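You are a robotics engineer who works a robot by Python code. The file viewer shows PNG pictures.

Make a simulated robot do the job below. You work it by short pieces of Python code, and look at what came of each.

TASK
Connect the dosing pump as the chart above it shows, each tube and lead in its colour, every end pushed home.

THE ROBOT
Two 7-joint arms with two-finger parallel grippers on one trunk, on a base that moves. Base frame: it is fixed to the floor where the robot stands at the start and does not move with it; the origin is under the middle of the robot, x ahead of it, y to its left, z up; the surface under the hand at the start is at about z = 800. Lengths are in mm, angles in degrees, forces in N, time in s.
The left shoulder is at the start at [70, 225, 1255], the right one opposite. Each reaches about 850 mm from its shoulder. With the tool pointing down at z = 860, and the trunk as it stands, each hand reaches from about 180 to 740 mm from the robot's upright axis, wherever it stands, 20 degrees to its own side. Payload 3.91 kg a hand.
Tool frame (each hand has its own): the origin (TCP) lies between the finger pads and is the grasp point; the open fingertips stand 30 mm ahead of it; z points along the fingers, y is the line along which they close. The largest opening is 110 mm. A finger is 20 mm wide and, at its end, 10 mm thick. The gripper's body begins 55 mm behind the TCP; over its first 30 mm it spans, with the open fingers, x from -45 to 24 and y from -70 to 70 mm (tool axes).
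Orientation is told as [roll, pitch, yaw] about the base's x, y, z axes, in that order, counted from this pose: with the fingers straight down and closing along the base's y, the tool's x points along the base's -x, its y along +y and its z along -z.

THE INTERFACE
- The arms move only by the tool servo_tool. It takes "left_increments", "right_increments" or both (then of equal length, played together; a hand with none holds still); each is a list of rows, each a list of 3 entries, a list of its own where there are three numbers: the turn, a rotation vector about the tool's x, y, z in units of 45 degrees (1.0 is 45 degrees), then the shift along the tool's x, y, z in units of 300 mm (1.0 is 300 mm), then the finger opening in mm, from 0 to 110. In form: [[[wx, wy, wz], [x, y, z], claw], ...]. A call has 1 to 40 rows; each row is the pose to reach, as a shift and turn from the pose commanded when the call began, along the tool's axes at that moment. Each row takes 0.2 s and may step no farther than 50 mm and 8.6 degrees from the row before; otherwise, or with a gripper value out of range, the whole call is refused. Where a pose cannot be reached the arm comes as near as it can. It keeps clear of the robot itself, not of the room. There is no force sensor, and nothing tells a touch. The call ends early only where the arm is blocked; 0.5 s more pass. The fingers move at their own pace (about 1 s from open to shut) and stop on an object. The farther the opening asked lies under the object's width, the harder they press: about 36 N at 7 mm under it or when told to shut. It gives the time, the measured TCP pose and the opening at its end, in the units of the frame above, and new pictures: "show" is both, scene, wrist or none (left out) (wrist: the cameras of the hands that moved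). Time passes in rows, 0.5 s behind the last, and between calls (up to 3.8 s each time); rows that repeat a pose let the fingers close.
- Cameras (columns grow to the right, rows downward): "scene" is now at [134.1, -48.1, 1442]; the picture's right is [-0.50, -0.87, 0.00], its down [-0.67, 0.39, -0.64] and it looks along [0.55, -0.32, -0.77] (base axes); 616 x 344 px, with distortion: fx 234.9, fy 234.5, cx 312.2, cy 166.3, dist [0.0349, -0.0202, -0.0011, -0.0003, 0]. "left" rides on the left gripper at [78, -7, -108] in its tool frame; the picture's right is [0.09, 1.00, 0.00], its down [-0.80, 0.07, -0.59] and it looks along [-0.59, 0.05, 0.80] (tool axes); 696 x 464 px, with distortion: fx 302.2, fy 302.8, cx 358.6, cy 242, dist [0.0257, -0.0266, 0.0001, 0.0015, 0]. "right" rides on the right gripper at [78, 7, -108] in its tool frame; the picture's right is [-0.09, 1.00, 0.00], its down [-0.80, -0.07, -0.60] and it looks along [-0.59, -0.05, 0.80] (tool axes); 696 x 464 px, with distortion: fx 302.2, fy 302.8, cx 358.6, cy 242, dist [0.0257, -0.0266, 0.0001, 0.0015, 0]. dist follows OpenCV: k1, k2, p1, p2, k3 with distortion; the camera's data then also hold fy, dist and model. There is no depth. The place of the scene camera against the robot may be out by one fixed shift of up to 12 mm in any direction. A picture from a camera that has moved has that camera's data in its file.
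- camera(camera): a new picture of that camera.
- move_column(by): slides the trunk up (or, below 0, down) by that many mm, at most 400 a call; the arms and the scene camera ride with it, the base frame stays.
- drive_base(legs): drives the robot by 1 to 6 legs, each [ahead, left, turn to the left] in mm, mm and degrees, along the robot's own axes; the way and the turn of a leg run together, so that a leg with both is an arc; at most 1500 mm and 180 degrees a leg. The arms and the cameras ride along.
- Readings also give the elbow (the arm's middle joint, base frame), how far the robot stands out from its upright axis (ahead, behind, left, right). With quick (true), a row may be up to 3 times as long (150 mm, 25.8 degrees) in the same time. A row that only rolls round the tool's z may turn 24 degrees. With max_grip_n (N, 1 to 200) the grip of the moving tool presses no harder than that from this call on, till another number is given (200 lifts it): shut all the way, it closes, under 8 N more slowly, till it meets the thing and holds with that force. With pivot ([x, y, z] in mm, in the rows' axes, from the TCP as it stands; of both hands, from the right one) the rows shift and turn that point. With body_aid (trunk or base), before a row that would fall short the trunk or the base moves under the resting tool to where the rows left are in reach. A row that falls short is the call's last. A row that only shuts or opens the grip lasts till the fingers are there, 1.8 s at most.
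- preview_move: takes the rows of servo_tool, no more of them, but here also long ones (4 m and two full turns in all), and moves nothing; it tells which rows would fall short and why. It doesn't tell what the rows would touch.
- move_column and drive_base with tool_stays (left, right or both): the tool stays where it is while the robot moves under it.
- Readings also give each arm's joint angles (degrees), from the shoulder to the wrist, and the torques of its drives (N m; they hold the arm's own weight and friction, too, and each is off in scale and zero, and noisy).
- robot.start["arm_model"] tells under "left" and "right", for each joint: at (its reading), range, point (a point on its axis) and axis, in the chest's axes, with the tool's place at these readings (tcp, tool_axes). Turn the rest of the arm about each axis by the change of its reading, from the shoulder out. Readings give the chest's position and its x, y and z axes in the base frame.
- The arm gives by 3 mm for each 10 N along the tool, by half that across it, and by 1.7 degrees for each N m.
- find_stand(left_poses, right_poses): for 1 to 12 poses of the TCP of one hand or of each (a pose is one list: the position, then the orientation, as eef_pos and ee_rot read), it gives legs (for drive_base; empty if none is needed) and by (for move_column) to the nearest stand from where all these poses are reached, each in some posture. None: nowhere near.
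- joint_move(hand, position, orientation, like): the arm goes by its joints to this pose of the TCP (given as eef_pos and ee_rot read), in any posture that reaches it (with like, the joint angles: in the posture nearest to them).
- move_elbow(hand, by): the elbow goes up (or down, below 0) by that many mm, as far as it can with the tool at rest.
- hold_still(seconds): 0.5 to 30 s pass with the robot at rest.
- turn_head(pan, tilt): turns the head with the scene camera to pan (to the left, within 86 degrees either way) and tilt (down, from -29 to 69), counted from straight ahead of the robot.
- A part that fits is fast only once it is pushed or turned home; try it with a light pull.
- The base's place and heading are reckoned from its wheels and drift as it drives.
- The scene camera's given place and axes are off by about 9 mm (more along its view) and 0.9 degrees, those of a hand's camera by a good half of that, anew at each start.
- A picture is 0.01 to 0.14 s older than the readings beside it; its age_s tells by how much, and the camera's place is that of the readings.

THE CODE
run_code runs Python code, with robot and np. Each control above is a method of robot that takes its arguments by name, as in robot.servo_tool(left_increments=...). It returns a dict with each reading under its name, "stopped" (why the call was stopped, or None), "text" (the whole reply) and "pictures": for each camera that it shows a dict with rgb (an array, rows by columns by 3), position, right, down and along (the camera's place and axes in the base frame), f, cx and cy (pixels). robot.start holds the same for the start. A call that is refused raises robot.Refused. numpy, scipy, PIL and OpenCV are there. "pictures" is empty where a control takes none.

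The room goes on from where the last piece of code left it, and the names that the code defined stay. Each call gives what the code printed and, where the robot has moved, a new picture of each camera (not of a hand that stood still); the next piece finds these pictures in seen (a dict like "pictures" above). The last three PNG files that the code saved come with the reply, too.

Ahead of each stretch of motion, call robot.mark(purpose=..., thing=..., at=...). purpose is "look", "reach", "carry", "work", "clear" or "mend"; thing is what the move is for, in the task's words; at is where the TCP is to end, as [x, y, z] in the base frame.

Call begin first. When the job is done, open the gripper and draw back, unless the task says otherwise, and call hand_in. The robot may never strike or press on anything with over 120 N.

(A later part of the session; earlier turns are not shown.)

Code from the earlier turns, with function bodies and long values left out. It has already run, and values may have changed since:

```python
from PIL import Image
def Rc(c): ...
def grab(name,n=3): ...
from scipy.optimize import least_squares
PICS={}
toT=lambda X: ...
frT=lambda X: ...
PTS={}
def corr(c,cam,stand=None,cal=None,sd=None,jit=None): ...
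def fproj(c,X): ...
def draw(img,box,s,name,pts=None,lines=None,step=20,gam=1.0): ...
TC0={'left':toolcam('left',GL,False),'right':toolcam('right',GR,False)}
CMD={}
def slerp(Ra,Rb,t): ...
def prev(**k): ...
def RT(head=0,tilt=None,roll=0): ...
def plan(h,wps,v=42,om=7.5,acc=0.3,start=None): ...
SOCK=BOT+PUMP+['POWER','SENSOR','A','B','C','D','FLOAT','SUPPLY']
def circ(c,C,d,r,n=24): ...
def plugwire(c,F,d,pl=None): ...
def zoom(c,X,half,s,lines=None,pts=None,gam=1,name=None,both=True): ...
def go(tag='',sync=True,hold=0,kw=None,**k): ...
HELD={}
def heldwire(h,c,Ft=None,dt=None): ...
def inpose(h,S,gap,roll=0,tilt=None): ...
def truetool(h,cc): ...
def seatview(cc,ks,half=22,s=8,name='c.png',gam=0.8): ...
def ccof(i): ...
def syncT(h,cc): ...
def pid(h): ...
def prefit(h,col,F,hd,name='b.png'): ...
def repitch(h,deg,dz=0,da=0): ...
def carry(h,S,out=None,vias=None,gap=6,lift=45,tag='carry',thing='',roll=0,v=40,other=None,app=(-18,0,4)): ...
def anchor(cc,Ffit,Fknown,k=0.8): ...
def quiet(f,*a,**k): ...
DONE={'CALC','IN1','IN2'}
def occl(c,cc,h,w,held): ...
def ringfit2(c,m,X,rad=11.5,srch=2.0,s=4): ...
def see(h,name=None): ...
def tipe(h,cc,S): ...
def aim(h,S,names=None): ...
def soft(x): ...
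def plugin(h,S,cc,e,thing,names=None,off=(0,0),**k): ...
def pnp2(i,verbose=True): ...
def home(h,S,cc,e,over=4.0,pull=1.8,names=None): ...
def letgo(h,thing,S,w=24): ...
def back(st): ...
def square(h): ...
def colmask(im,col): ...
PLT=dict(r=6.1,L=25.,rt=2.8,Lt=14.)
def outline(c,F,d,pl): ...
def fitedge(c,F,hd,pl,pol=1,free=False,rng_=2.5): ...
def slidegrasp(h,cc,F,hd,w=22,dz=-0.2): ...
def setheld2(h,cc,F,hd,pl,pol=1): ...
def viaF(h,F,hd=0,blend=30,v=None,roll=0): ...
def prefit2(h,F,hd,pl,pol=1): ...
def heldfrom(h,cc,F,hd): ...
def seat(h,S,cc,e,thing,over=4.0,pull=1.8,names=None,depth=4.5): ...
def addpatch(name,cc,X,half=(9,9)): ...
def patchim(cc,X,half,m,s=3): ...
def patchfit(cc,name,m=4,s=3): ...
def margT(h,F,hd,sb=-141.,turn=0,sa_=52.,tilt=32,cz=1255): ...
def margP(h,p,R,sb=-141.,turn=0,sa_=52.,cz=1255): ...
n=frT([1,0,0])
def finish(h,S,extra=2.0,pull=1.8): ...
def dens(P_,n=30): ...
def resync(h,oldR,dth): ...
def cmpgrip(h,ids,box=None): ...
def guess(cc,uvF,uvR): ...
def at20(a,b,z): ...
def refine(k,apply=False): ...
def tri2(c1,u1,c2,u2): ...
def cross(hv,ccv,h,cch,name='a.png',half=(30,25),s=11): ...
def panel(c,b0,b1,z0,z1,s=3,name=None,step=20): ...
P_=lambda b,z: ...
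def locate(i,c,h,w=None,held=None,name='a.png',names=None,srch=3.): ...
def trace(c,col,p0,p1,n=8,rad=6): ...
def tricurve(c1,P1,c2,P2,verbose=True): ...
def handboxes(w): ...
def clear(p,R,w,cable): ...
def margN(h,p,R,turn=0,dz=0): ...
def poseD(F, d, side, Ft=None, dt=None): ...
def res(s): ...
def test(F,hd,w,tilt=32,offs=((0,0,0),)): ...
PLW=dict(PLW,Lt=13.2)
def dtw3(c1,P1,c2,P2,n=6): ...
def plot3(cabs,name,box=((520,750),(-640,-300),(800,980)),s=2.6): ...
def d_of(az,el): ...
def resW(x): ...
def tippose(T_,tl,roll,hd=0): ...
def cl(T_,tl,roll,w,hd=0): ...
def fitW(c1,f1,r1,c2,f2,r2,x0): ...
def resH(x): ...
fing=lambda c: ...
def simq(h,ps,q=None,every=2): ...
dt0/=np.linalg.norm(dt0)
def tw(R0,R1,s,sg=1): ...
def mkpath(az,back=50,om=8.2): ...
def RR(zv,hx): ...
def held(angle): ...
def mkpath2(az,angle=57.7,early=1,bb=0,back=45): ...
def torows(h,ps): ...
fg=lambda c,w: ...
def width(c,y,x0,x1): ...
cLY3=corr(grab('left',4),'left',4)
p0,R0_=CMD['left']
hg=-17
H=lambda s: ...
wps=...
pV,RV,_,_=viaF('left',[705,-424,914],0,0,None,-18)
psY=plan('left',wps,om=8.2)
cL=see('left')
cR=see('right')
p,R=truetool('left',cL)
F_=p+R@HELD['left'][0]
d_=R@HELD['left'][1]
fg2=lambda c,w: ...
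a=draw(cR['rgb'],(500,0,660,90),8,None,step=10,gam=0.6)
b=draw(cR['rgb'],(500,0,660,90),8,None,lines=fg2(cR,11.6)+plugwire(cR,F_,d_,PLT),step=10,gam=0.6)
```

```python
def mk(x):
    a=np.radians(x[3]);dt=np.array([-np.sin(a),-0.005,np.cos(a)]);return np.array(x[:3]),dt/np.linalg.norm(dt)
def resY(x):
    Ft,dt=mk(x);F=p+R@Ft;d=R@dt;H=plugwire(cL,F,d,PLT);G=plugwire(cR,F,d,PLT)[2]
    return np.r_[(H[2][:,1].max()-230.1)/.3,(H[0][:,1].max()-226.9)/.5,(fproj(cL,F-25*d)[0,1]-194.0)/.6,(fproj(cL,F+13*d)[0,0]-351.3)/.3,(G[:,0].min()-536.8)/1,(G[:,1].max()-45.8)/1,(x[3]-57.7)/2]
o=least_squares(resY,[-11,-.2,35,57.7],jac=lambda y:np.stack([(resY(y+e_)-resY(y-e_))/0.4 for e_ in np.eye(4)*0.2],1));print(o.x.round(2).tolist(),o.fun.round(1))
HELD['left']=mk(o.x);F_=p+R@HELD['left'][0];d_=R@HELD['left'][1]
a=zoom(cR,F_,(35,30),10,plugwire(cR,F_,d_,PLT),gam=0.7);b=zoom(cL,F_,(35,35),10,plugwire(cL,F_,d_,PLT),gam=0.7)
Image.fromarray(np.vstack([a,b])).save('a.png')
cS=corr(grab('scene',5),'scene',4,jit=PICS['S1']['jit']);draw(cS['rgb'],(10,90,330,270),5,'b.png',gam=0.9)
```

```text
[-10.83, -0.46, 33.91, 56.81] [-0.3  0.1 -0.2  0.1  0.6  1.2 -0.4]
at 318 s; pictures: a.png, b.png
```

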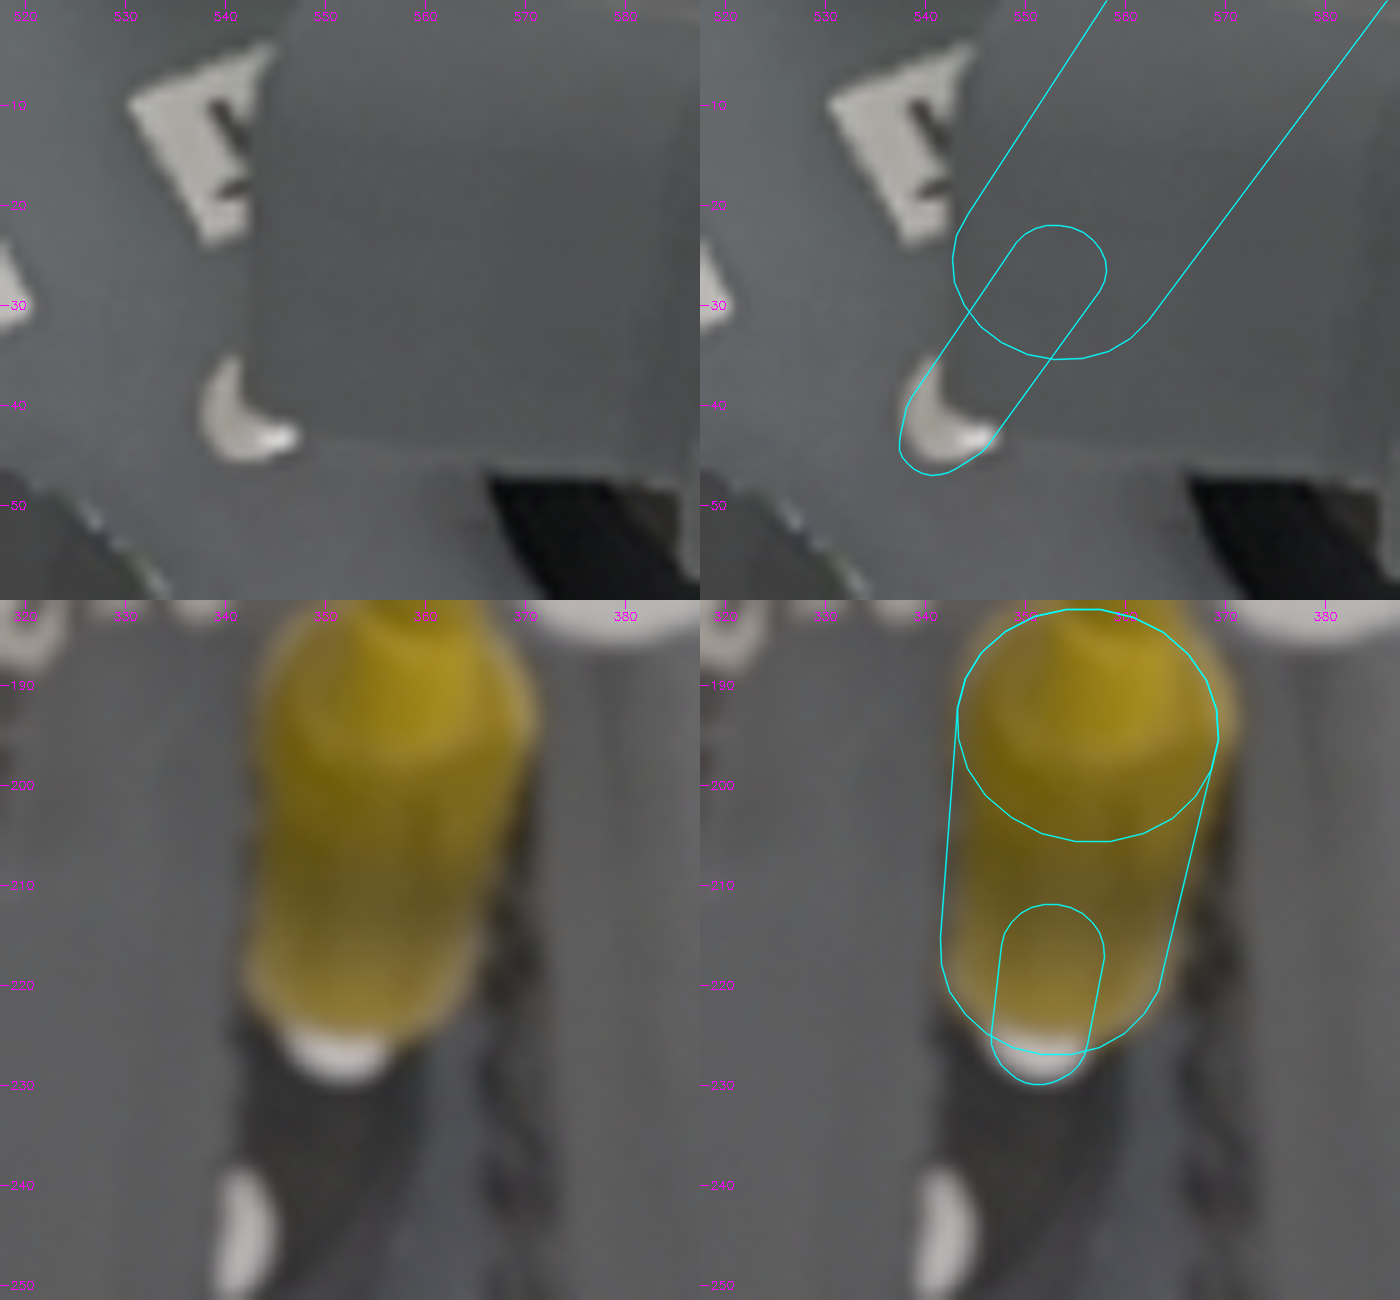

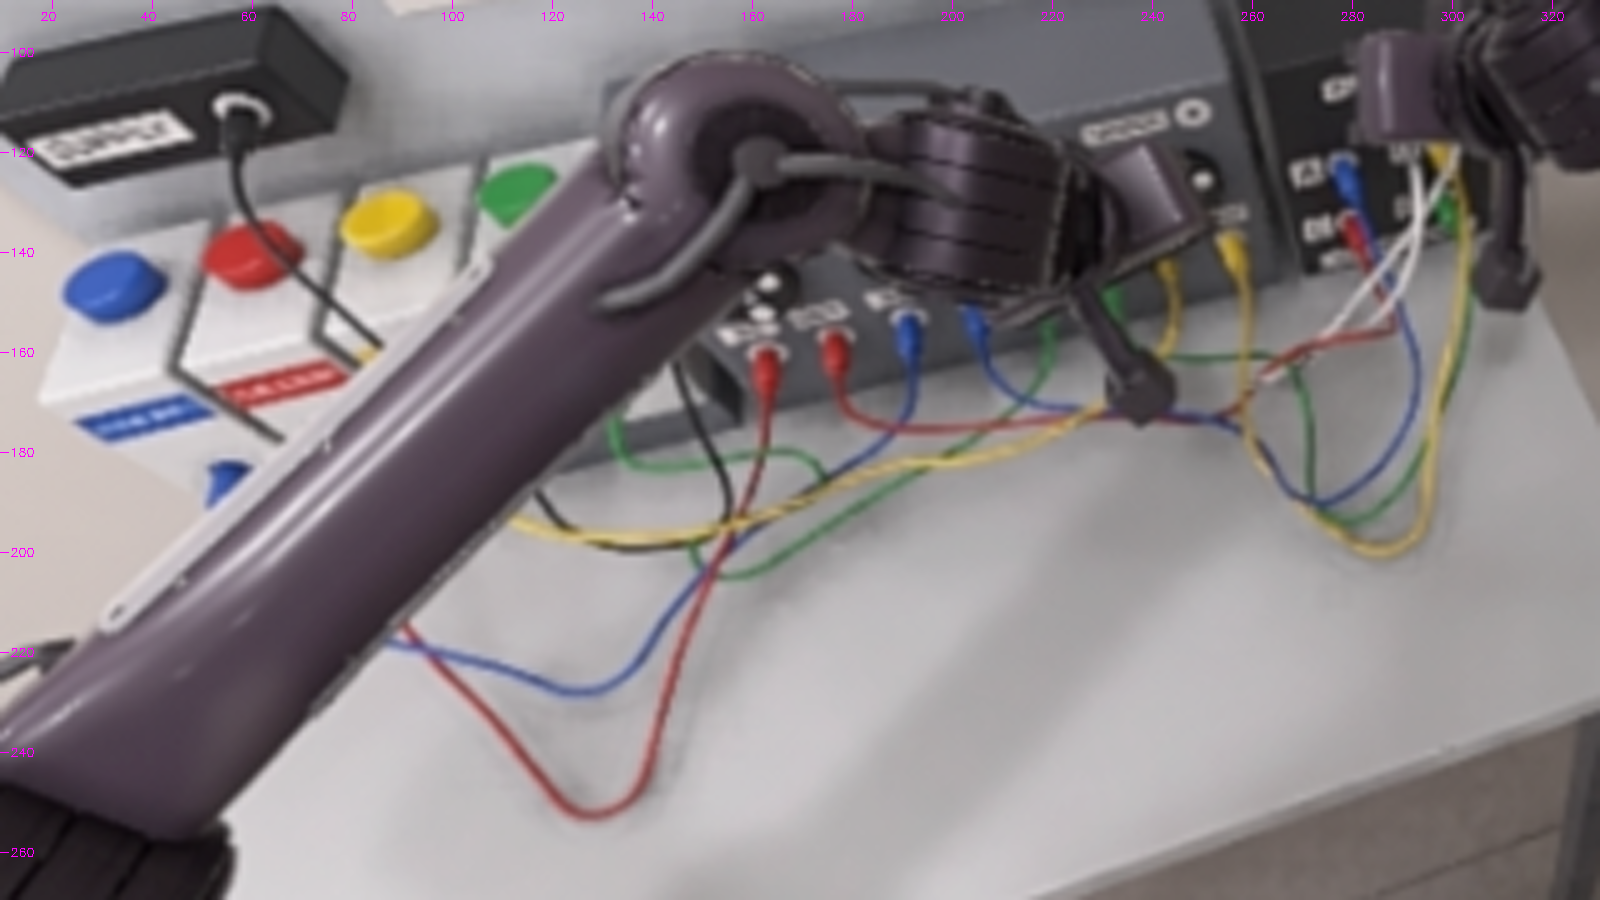

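```python
HELD['left']=mk([-10.8,-0.35,34.0,56.9]);syncT('left',cL);PL=PLT
p1,R1_=inpose('left',PTS['IN4'],5,-16)
wps=[(p1+frT([-12,0,16]),R1_,2,12,22),(p1,R1_,2,0,10)]
robot.mark(purpose="carry",thing="yellow TRACE tube end to IN 4",at=p1.tolist())
r=go('toIN4',sync=False,left=plan('left',wps,v=30))
cL,e=aim('left','IN4')
```

```text
toIN4 rows 6
stopped None t 319.5 chest z 1251.4
left tcpT [ 696.3 -420.5  880. ] act-cmd [0.83, -3.87, -0.74] rot [-0.46, 0.01, 0.29] read-cam [-0.9 -1.5  0.7] w 11.3 q [51, 29, -63, 82, -44, -42, 116]
  | left joints allow a turn about the tool's z of: [350.0, -150.0]
pnp L120 shift [0.39, -1.12, 0.97] rot [-0.01, -0.03, -0.02] {'IN4': 0.08}
pnp L120 shift [0.62, -0.77, 0.98] rot [-0.21, -0.07, -0.0] {'IN4': 0.52, 'lO4': 0.19, 'lA': 0.04, 'lC': 0.2, 'lD': 0.08, 'lB': 0.08}
socket-tip IN4 [4.11, 0.34, -0.61] socket-F [18.11, 0.34, -0.57] yaw -0.0 pitch 0.2 n 6
at 320 s; pictures: scene, left, a.png, b.png
```

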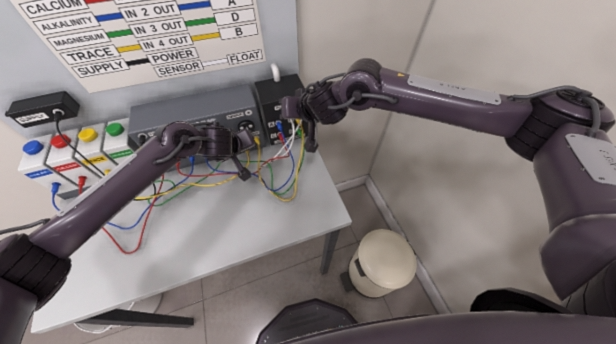

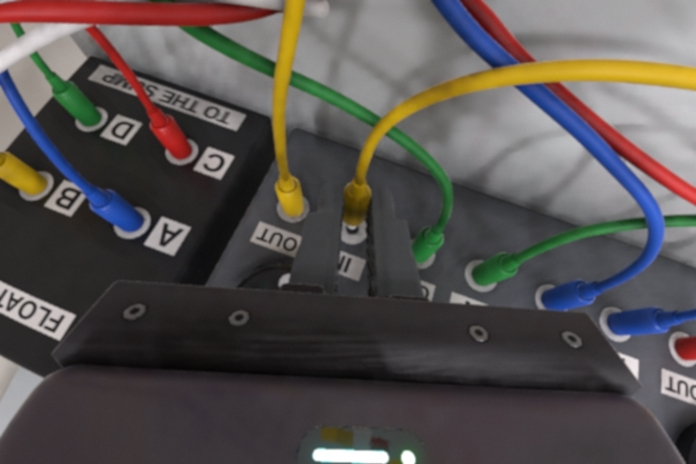

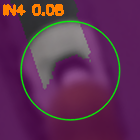

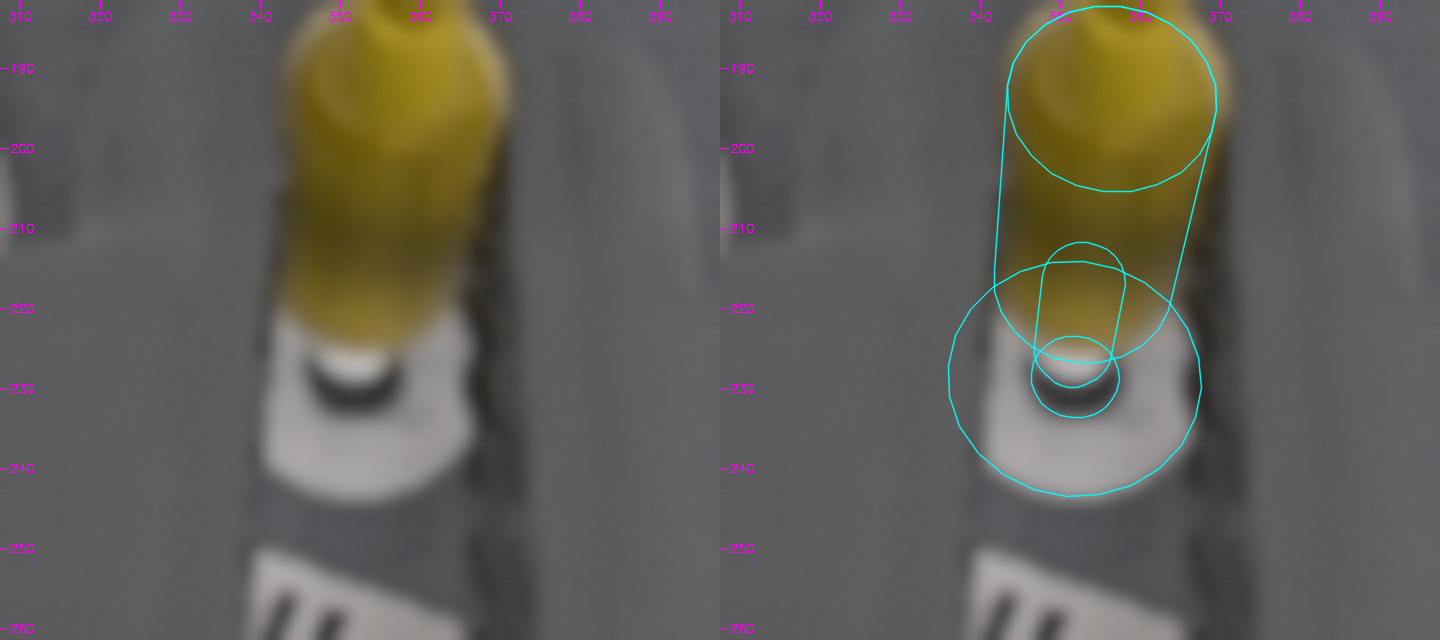

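```python
cL,e,ok=quiet(plugin,'left','IN4',cL,e,'yellow TRACE tube end into IN 4',off=(0,0.25));print(ok)
```

```text
socket-tip IN4 [1.15, 0.16, -0.25] socket-F [15.15, 0.17, -0.22] yaw 0.0 pitch 0.1 n 6
MOUTH [1.15, 0.16, 0.0]
socket-tip IN4 [-4.13, -0.19, -0.03] socket-F [9.87, -0.2, 0.0] yaw -0.1 pitch 0.1 n 6
ENTERED gap 9.87 give 0.36
socket-tip IN4 [-14.71, -0.03, -0.16] socket-F [-0.71, -0.11, -0.23] yaw -0.3 pitch -0.3 n 5
PUSHED gap -0.71 give 3.10
socket-tip IN4 [-14.62, -0.15, -0.26] socket-F [-0.62, -0.13, -0.21] yaw 0.0 pitch 0.2 n 4
PULLED gap -0.62 moved 0.09 stretch 1.50
True
at 323 s; pictures: scene, left, c.png, a.png, b.png
```

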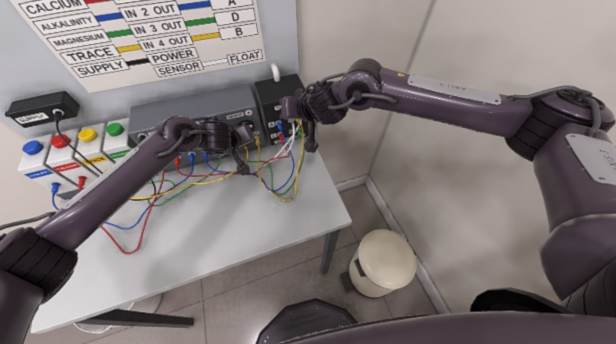

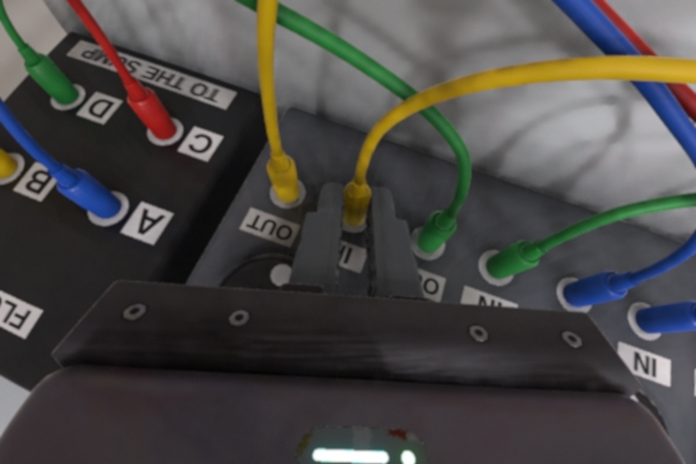

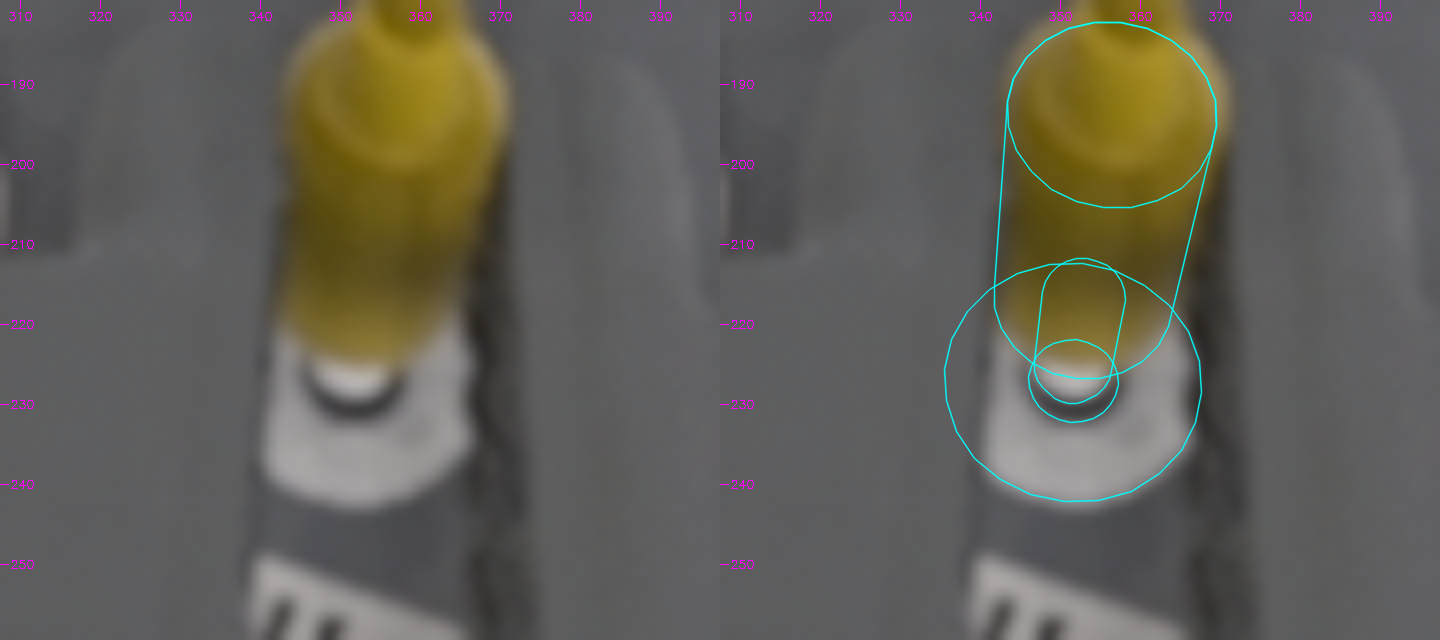

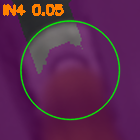

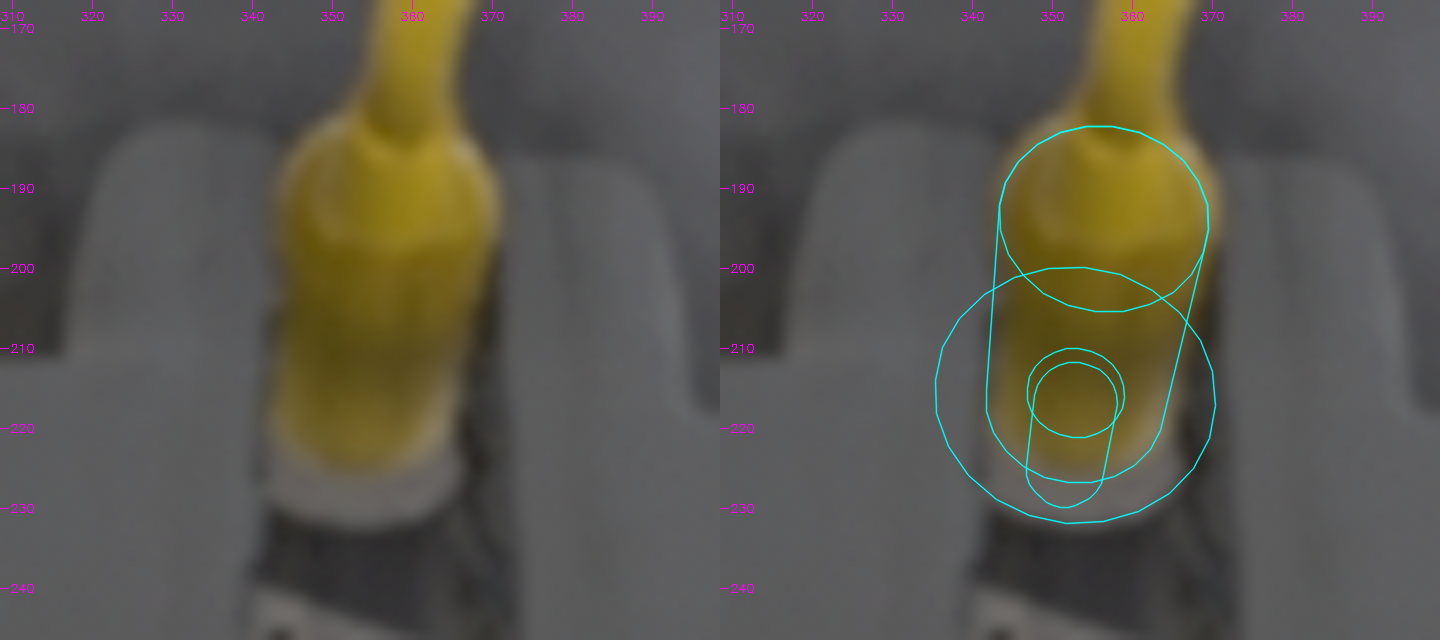

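```python
c119=ccof('L119');c101=ccof('R101');p,R=truetool('right',c101)
F_=p+R@HELD['right'][0];d_=R@HELD['right'][1]
fing=lambda c:[fproj(c,np.array([p+R@[x,y,z] for x,z in((10,0),(10,30),(-10,30),(-10,0))])) for y in(5.8,15.8)]
cR=see('right')
a=zoom(cR,truetool('right',cR)[0]+truetool('right',cR)[1]@HELD['right'][0],(35,30),10,heldwire('right',cR) if False else plugwire(cR,truetool('right',cR)[0]+truetool('right',cR)[1]@HELD['right'][0],truetool('right',cR)[1]@HELD['right'][1],PLW),gam=0.7);b=zoom(c119,F_,(35,35),10,plugwire(c119,F_,d_,PLW)+fing(c119),gam=0.7)
Image.fromarray(np.vstack([a,b])).save('a.png');print(HELD['right'])
```

```text
pnp R102 shift [-0.22, 2.3, 1.94] rot [0.03, -0.07, 0.03] {'SENSOR': 0.01}
pnp R102 shift [0.12, 2.45, 2.02] rot [0.11, 0.04, 0.01] {'SENSOR': 0.14, 'lO4': 0.48, 'lA': 0.2, 'lD': 0.13, 'lS': 0.57}
R102 true-cmd [1.33, -2.53, 0.02]
(array([-11.3,   0.2,  42. ]), array([-0.7,  0. ,  0.7]))
at 323 s; pictures: a.png
```

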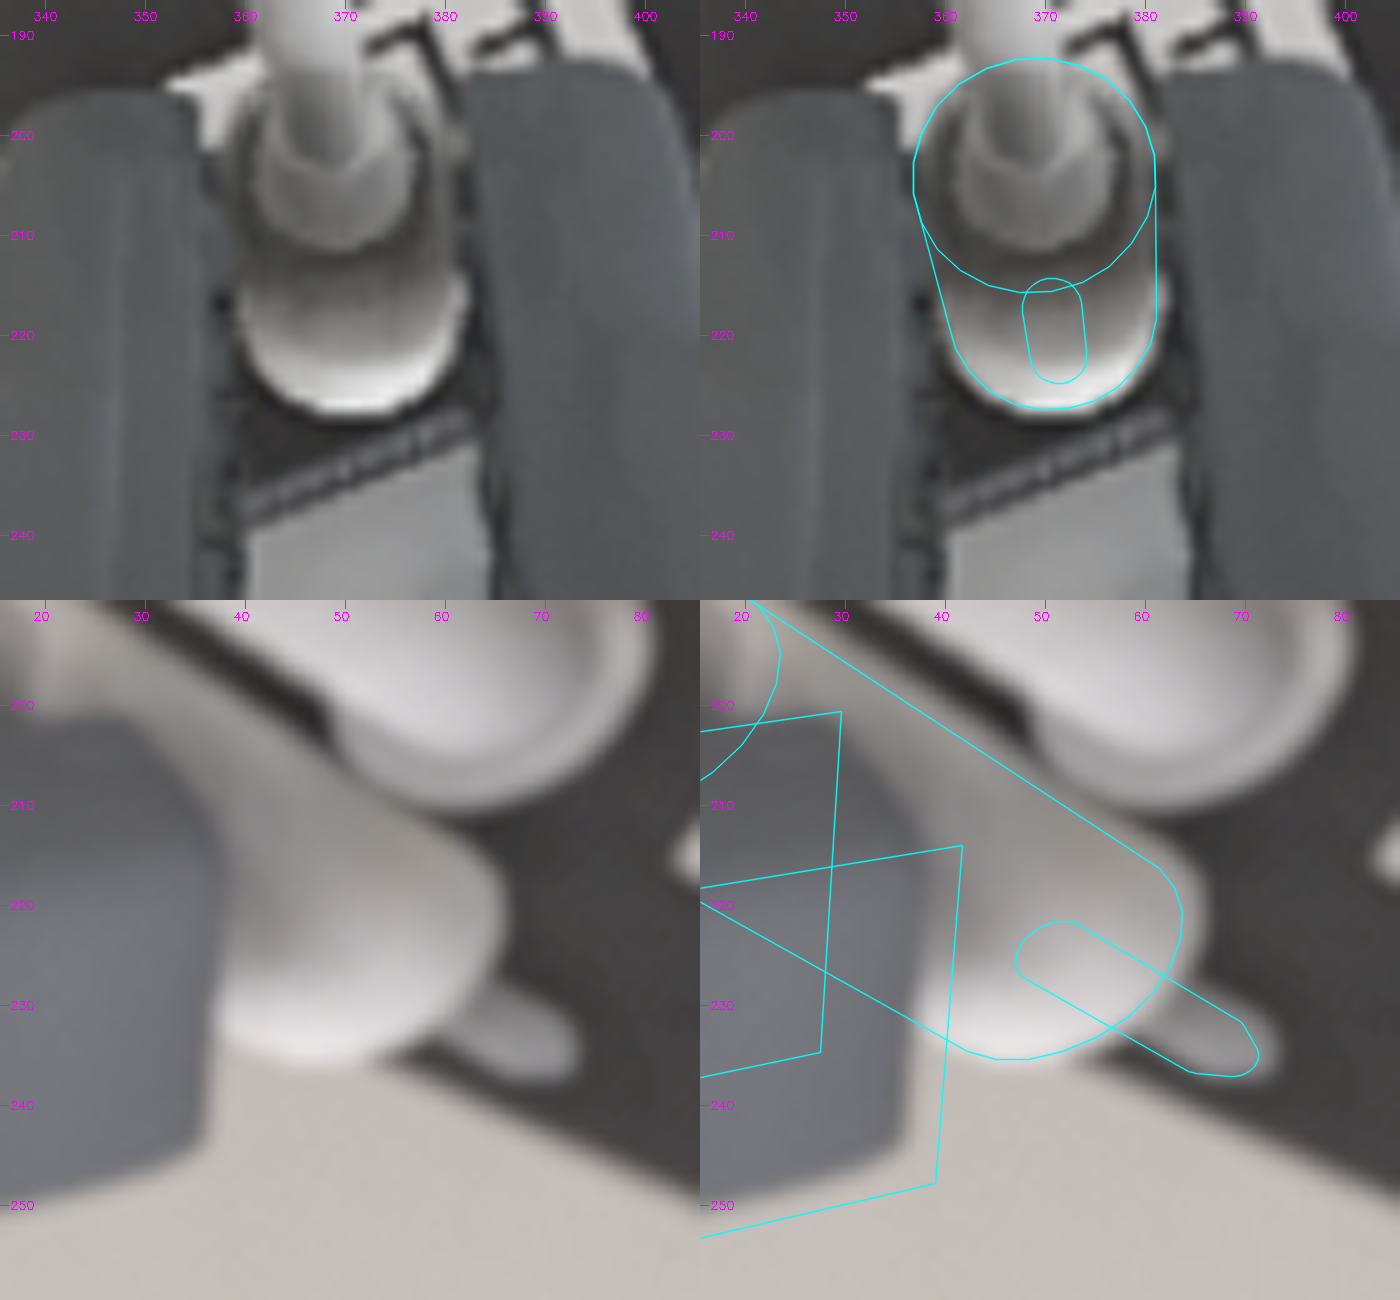

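```python
syncT('right',cR);PL=PLW
p0,R0_=CMD['left'];pre,st=letgo('left','yellow tube end','IN4');p0=st[0]
pLf,RLf=frT([590,-270,985]),RT(-20,36,-22)
psL=pre+plan('left',[(p0-R0_[:,2]*28+[0,0,8],R0_,24,12,22),(frT([660,-372,955]),RT(-6,33,-20),30,30),(pLf,RLf,40,0,30)],start=st)
Ft,dt=HELD['right'];tl=np.degrees(np.arctan2(dt[2],-dt[0]));R1_=RT(-0.9,tl,10);print(toT(R1_@dt*100))
p1=PTS['SENSOR']-frT([5+13.2,0,0])-R1_@Ft
psR=plan('right',[(p1+frT([-15,-14,5]),R1_,2,16,22),(p1,R1_,2,0,10)],v=28)
psR=[(*CMD['right'],2)]*6+psR
print(len(psL),len(psR),prev(left=psL+[psL[-1]]*(len(psR)-len(psL)),right=psR+[psR[-1]]*(len(psL)-len(psR)))['text'])
for a,b in zip(psL,psR): print(toT(a[0]).round(),toT(b[0]).round())
tc=corr(TC0['left'],'left');cc=dict(cL);Rn=RLf@Rc(tc);cc.update(position=pLf+RLf@tc['position'],right=Rn[:,0],down=Rn[:,1],along=Rn[:,2])
print({k:fproj(cc,PTS[k])[0].round().tolist() for k in('SENSOR','IN4','OUT4','IN1','FLOAT','D','POWER')})
```

```text
[100.   -0.1   0.3]
12 14 every row is in reach
[ 715. -417.  881.] [ 669. -571. 1002.]
[ 715. -417.  881.] [ 669. -571. 1002.]
[ 711. -415.  888.] [ 669. -571. 1002.]
[ 703. -412.  904.] [ 669. -571. 1002.]
[ 689. -400.  923.] [ 669. -571. 1002.]
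[ 668. -380.  945.] [ 669. -571. 1002.]
[ 650. -357.  959.] [ 669. -565. 1002.]
[ 635. -335.  966.] [ 669. -552. 1001.]
[ 620. -313.  972.] [ 670. -532.  999.]
[ 605. -292.  979.] [ 671. -511.  998.]
[ 595. -277.  983.] [ 672. -490.  996.]
[ 590. -270.  985.] [ 676. -475.  994.]
{'SENSOR': [248.0, 233.0], 'IN4': [320.0, 165.0], 'OUT4': [294.0, 159.0], 'IN1': [546.0, 220.0], 'FLOAT': [169.0, 197.0], 'D': [218.0, 133.0], 'POWER': [510.0, 337.0]}
at 323 s; pictures: scene
```

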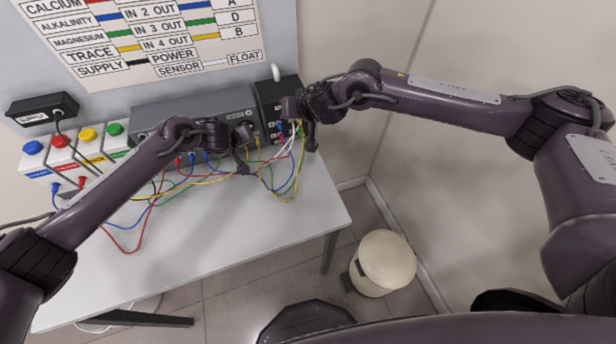

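```python
robot.mark(purpose="carry",thing="white sensor lead end to SENSOR",at=p1.tolist())
r=go('toSENSOR',sync=False,left=psL,right=psR)
cL=see('left');cR,e=aim('right','SENSOR')
p,R=truetool('right',cR);F_=p+R@HELD['right'][0];d_=R@HELD['right'][1]
zoom(cL,F_,(30,25),11,plugwire(cL,F_,d_,PLW)+[circ(cL,PTS['SENSOR'],n,9.5)],gam=0.7,name='c.png')
seatview(cL,['IN4','OUT4'],name='a.png')
```

```text
toSENSOR rows 14
stopped None t 326.8 chest z 1254.3
left tcpT [ 590.3 -271.8  983.6] act-cmd [0.28, -1.76, -1.41] rot [-0.31, 0.08, 0.27] read-cam [ 0.4 -1.3 -1.6] w 39.4 q [38, 72, -45, 117, -49, -11, 113]
right tcpT [ 686.2 -469.4  990.7] act-cmd [-0.61, -5.16, 0.16] rot [-0.05, 0.3, -0.06] read-cam [ 1.3  1.8 -0.3] w 11.3 q [77, 19, -84, 84, -54, -42, 135]
  | left joints allow a turn about the tool's z of: [290.0, -60.0]
  | right joints allow a turn about the tool's z of: [160.0, -360.0]
pnp L125 shift [0.45, 0.12, -0.8] rot [-0.03, 0.04, -0.05] {'lI1': 0.22, 'lI2': 0.23, 'lI3': 0.02, 'lO1': 0.16, 'lA': 0.13, 'lM': 0.09}
L125 true-cmd [0.1, 3.01, -2.26]
pnp R103 shift [-0.04, 1.12, 0.76] rot [0.01, -0.03, -0.01] {'SENSOR': 0.04}
pnp R103 shift [0.85, 1.48, 0.33] rot [-0.04, -0.07, -0.06] {'SENSOR': 0.29, 'lI2': 0.02, 'lO2': 0.14, 'lI3': 0.02, 'lO3': 0.04, 'lI4': 0.08, 'lO4': 0.14, 'lO1': 0.18, 'lA': 0.08, 'lD': 0.19, 'lB': 0.15, 'lF': 0.19}
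socket-tip SENSOR [5.56, -0.67, -0.48] socket-F [18.76, -0.72, -0.5] yaw -0.2 pitch -0.1 n 12
at 327 s; pictures: scene, right, left, b.png, c.png, a.png
```

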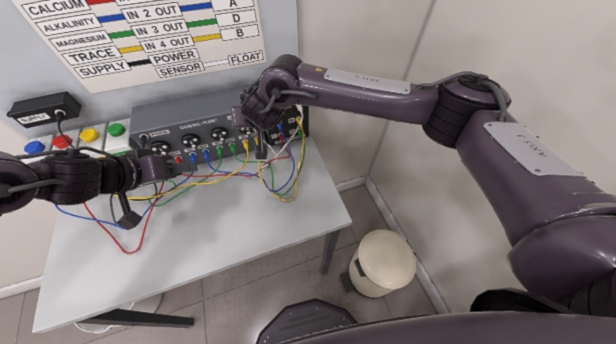

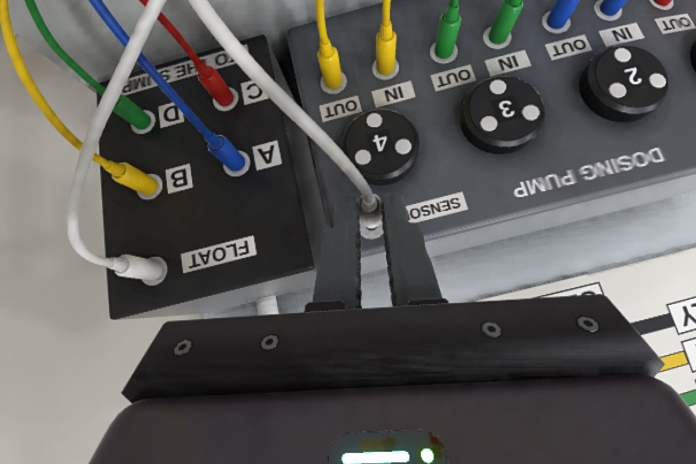

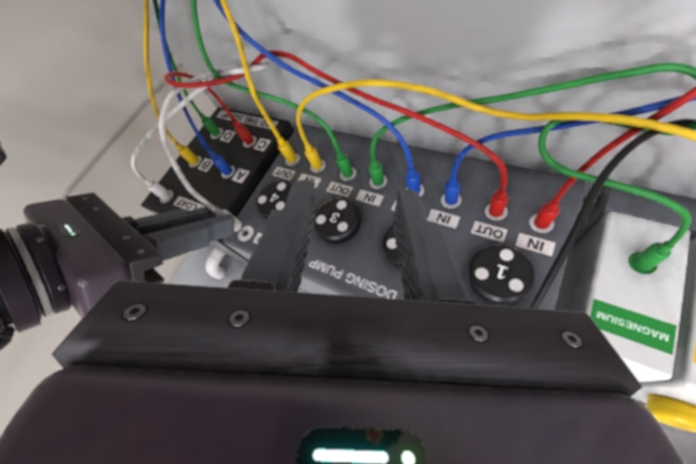

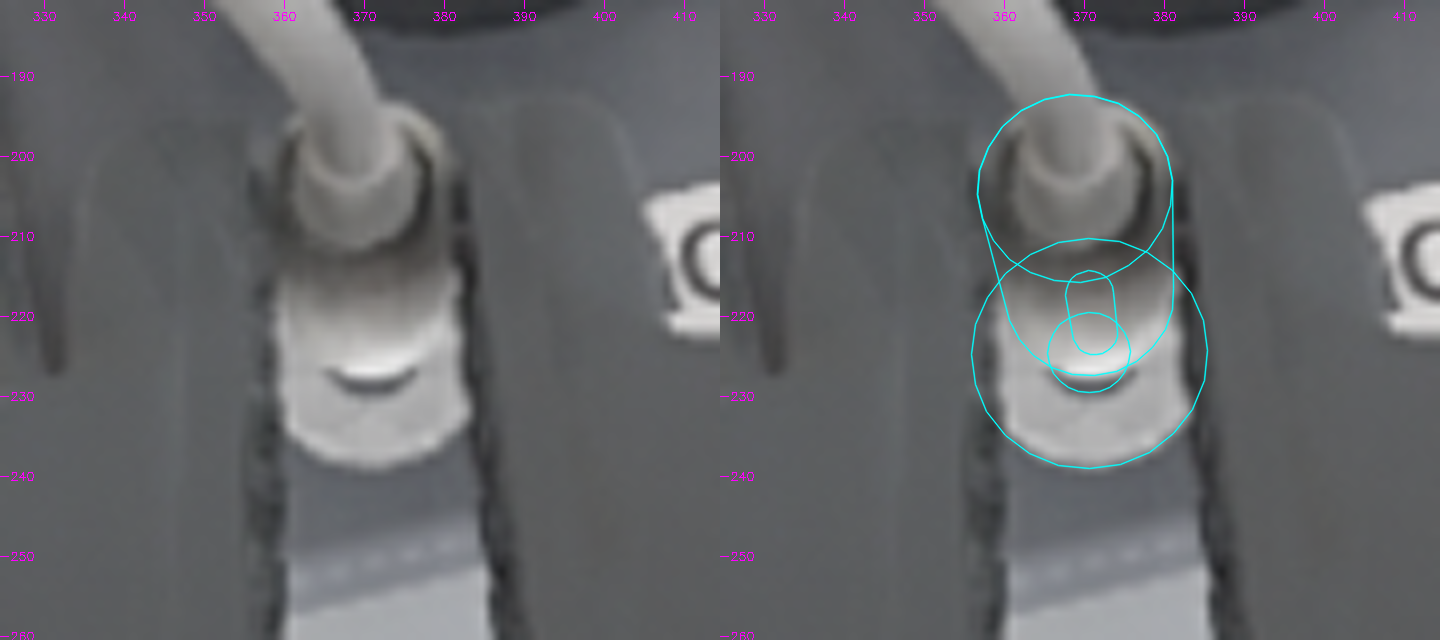

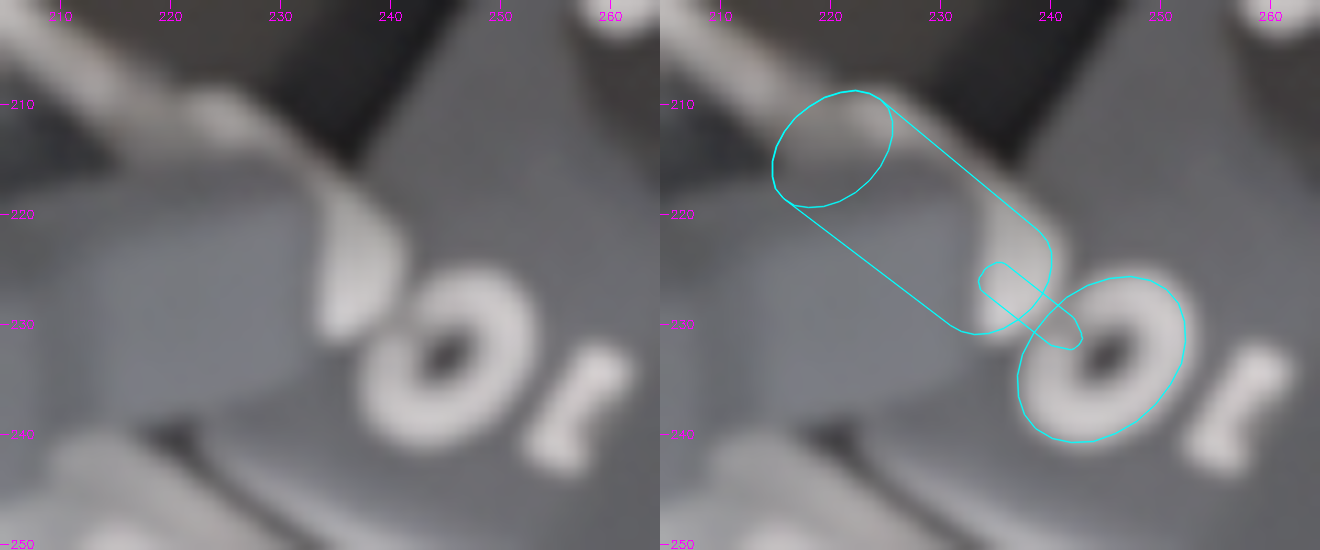

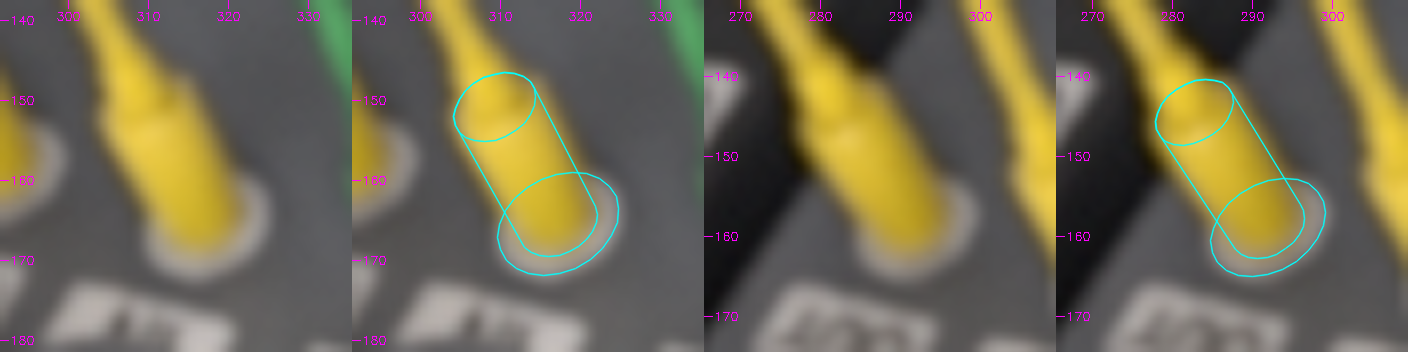

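```python
cR,e,ok=quiet(plugin,'right','SENSOR',cR,e,'white sensor lead end into SENSOR',off=(0.12,0));print(ok)
cL=see('left');p,R=truetool('right',cR);F_=p+R@HELD['right'][0];d_=R@HELD['right'][1]
zoom(cL,F_,(30,25),11,plugwire(cL,F_,d_,PLW)+[circ(cL,PTS['SENSOR'],n,9.5)],gam=0.7,name='a.png')
```

```text
socket-tip SENSOR [0.63, 0.53, 1.02] socket-F [13.83, 0.49, 0.99] yaw -0.2 pitch -0.1 n 11
MOUTH [0.63, 0.65, 1.02]
socket-tip SENSOR [-2.72, -0.31, -0.21] socket-F [10.48, -0.35, -0.26] yaw -0.2 pitch -0.2 n 11
ENTERED gap 10.48 give 1.75
socket-tip SENSOR [-12.83, -0.47, 0.54] socket-F [0.37, -0.5, 0.43] yaw -0.1 pitch -0.5 n 11
PUSHED gap 0.37 give 4.26
socket-tip SENSOR [-12.78, -0.46, 0.49] socket-F [0.42, -0.49, 0.47] yaw -0.1 pitch -0.1 n 11
PULLED gap 0.42 moved 0.05 stretch 1.58
True
pnp L126 shift [0.46, 0.56, -1.46] rot [0.01, 0.05, -0.02] {'lI1': 0.21, 'lI2': 0.24, 'lI3': 0.01, 'lO1': 0.13, 'lA': 0.01, 'lF': 0.09, 'lM': 0.09}
L126 true-cmd [0.71, 3.29, -2.26]
at 330 s; pictures: scene, right, c.png, b.png, a.png
```

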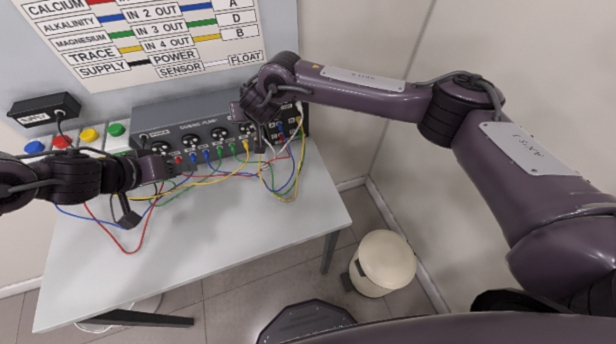

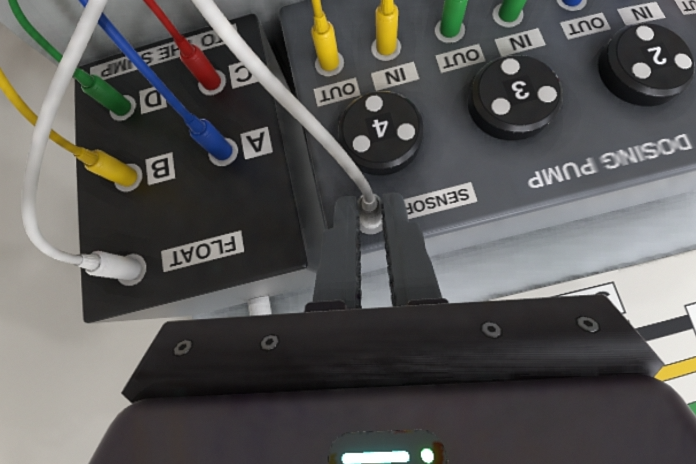

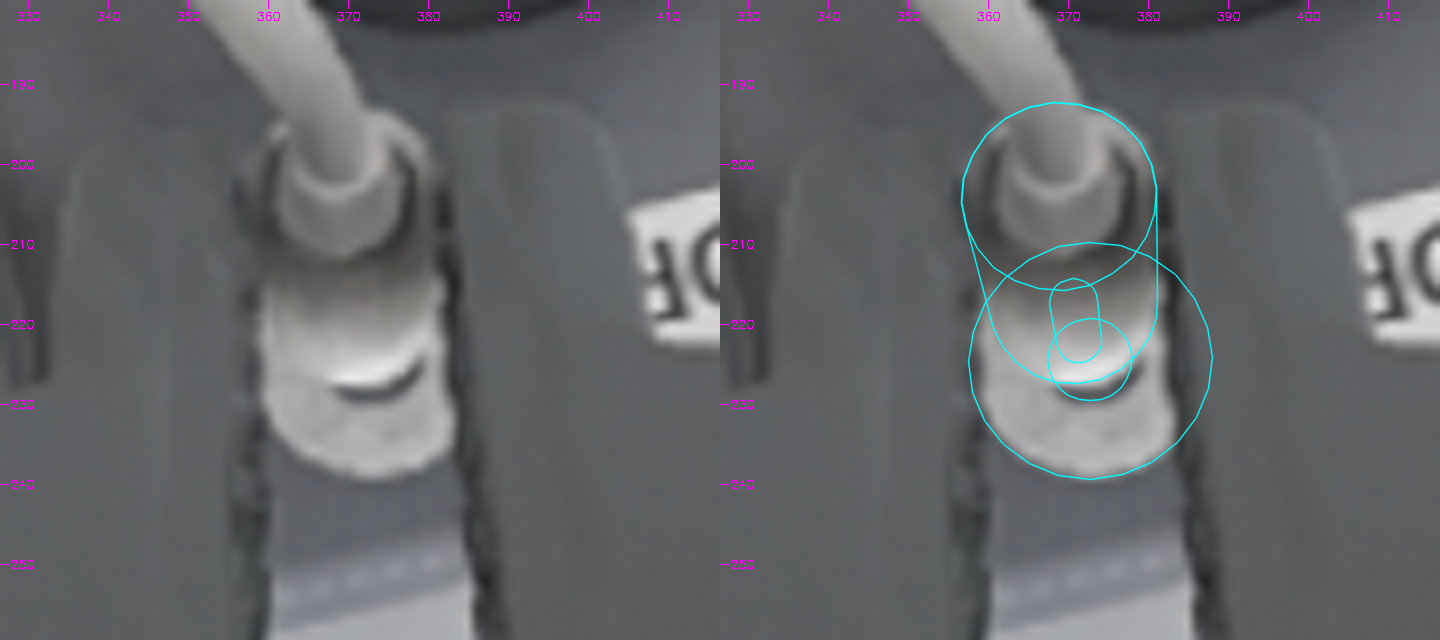

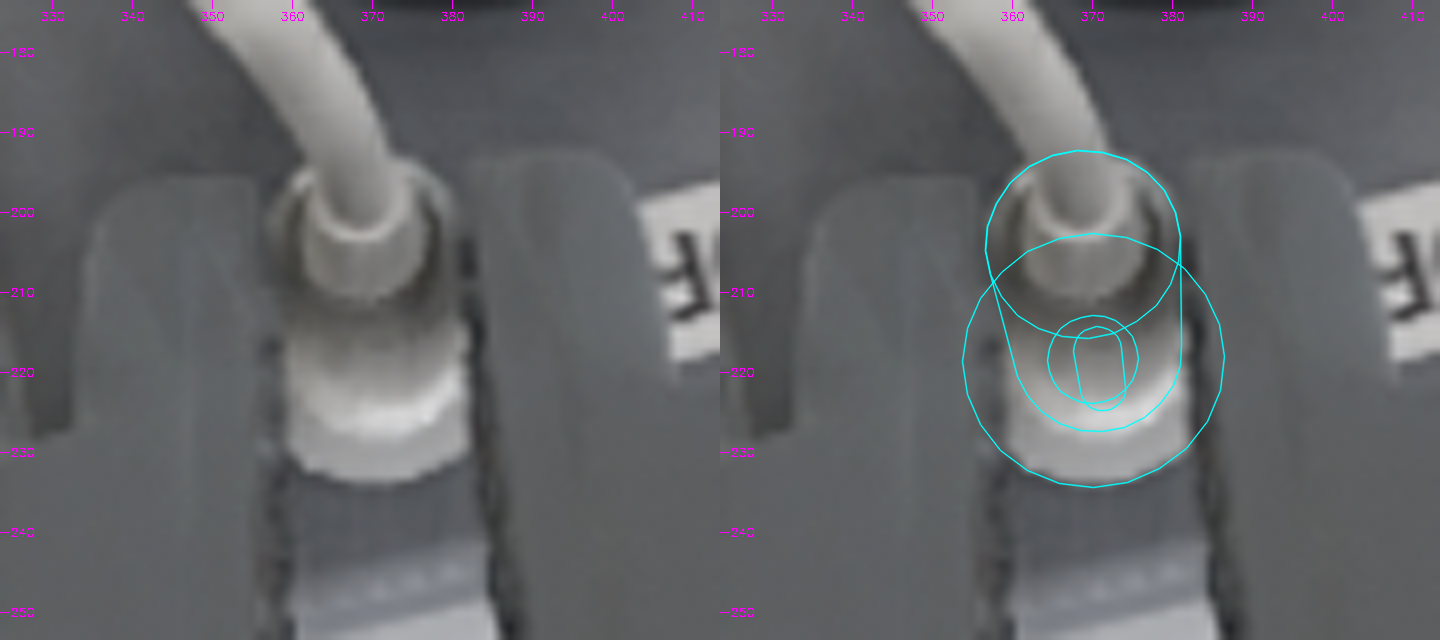

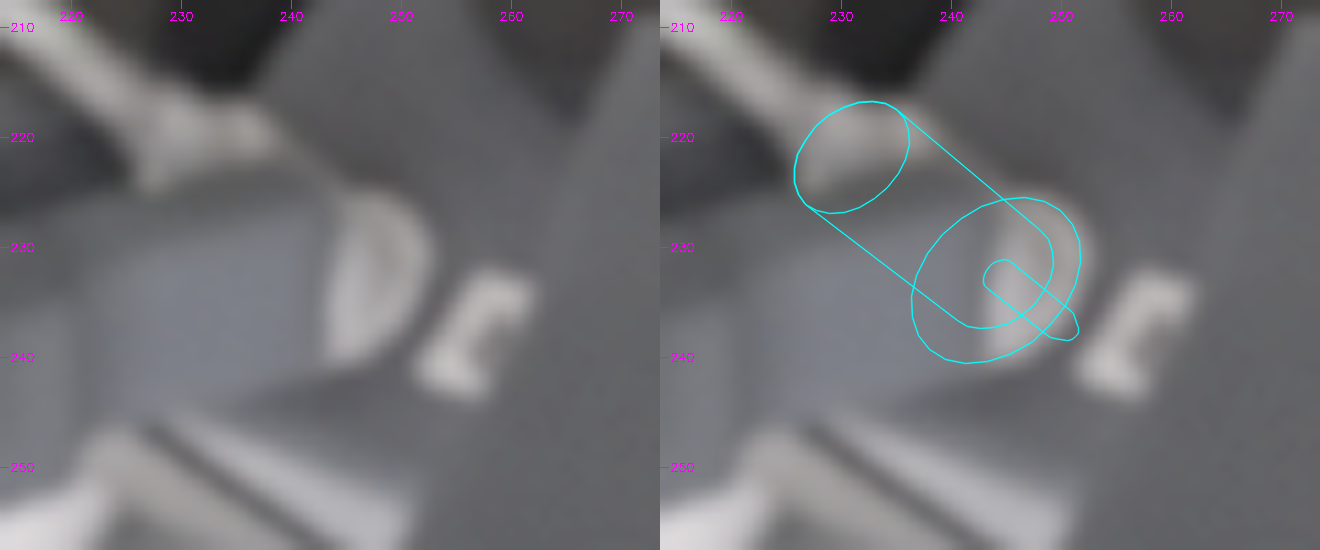

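```python
print(list(SOCK),sorted(DONE))
seatview(cR,['A','B','C','D','FLOAT','OUT4'],half=26,s=6,name='a.png')
seatview(cL,['IN1','OUT1','IN2','IN3','OUT3','MAG'],half=26,s=6,name='b.png')
print({k:toT(PTS[k]).round().tolist() for k in SOCK})
```

```text
['ALK', 'CALC', 'TRACE', 'MAG', 'IN1', 'OUT1', 'IN2', 'OUT2', 'IN3', 'OUT3', 'IN4', 'OUT4', 'POWER', 'SENSOR', 'A', 'B', 'C', 'D', 'FLOAT', 'SUPPLY'] ['A', 'ALK', 'B', 'C', 'CALC', 'D', 'FLOAT', 'IN1', 'IN2', 'IN3', 'IN4', 'MAG', 'OUT1', 'OUT2', 'OUT3', 'OUT4', 'POWER', 'SUPPLY', 'TRACE']
{'ALK': [742.0, 83.0, 871.0], 'CALC': [742.0, 19.0, 871.0], 'TRACE': [742.0, -45.0, 871.0], 'MAG': [742.0, -109.0, 871.0], 'IN1': [742.0, -183.0, 859.0], 'OUT1': [742.0, -221.0, 859.0], 'IN2': [742.0, -263.0, 859.0], 'OUT2': [742.0, -301.0, 859.0], 'IN3': [742.0, -343.0, 859.0], 'OUT3': [742.0, -381.0, 859.0], 'IN4': [742.0, -423.0, 859.0], 'OUT4': [742.0, -461.0, 859.0], 'POWER': [742.0, -184.0, 967.0], 'SENSOR': [742.0, -461.0, 968.0], 'A': [742.0, -540.0, 901.0], 'B': [742.0, -604.0, 901.0], 'C': [742.0, -540.0, 849.0], 'D': [742.0, -604.0, 849.0], 'FLOAT': [742.0, -607.0, 961.0], 'SUPPLY': [816.0, -28.0, 1032.0]}
at 330 s; pictures: a.png, b.png
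```

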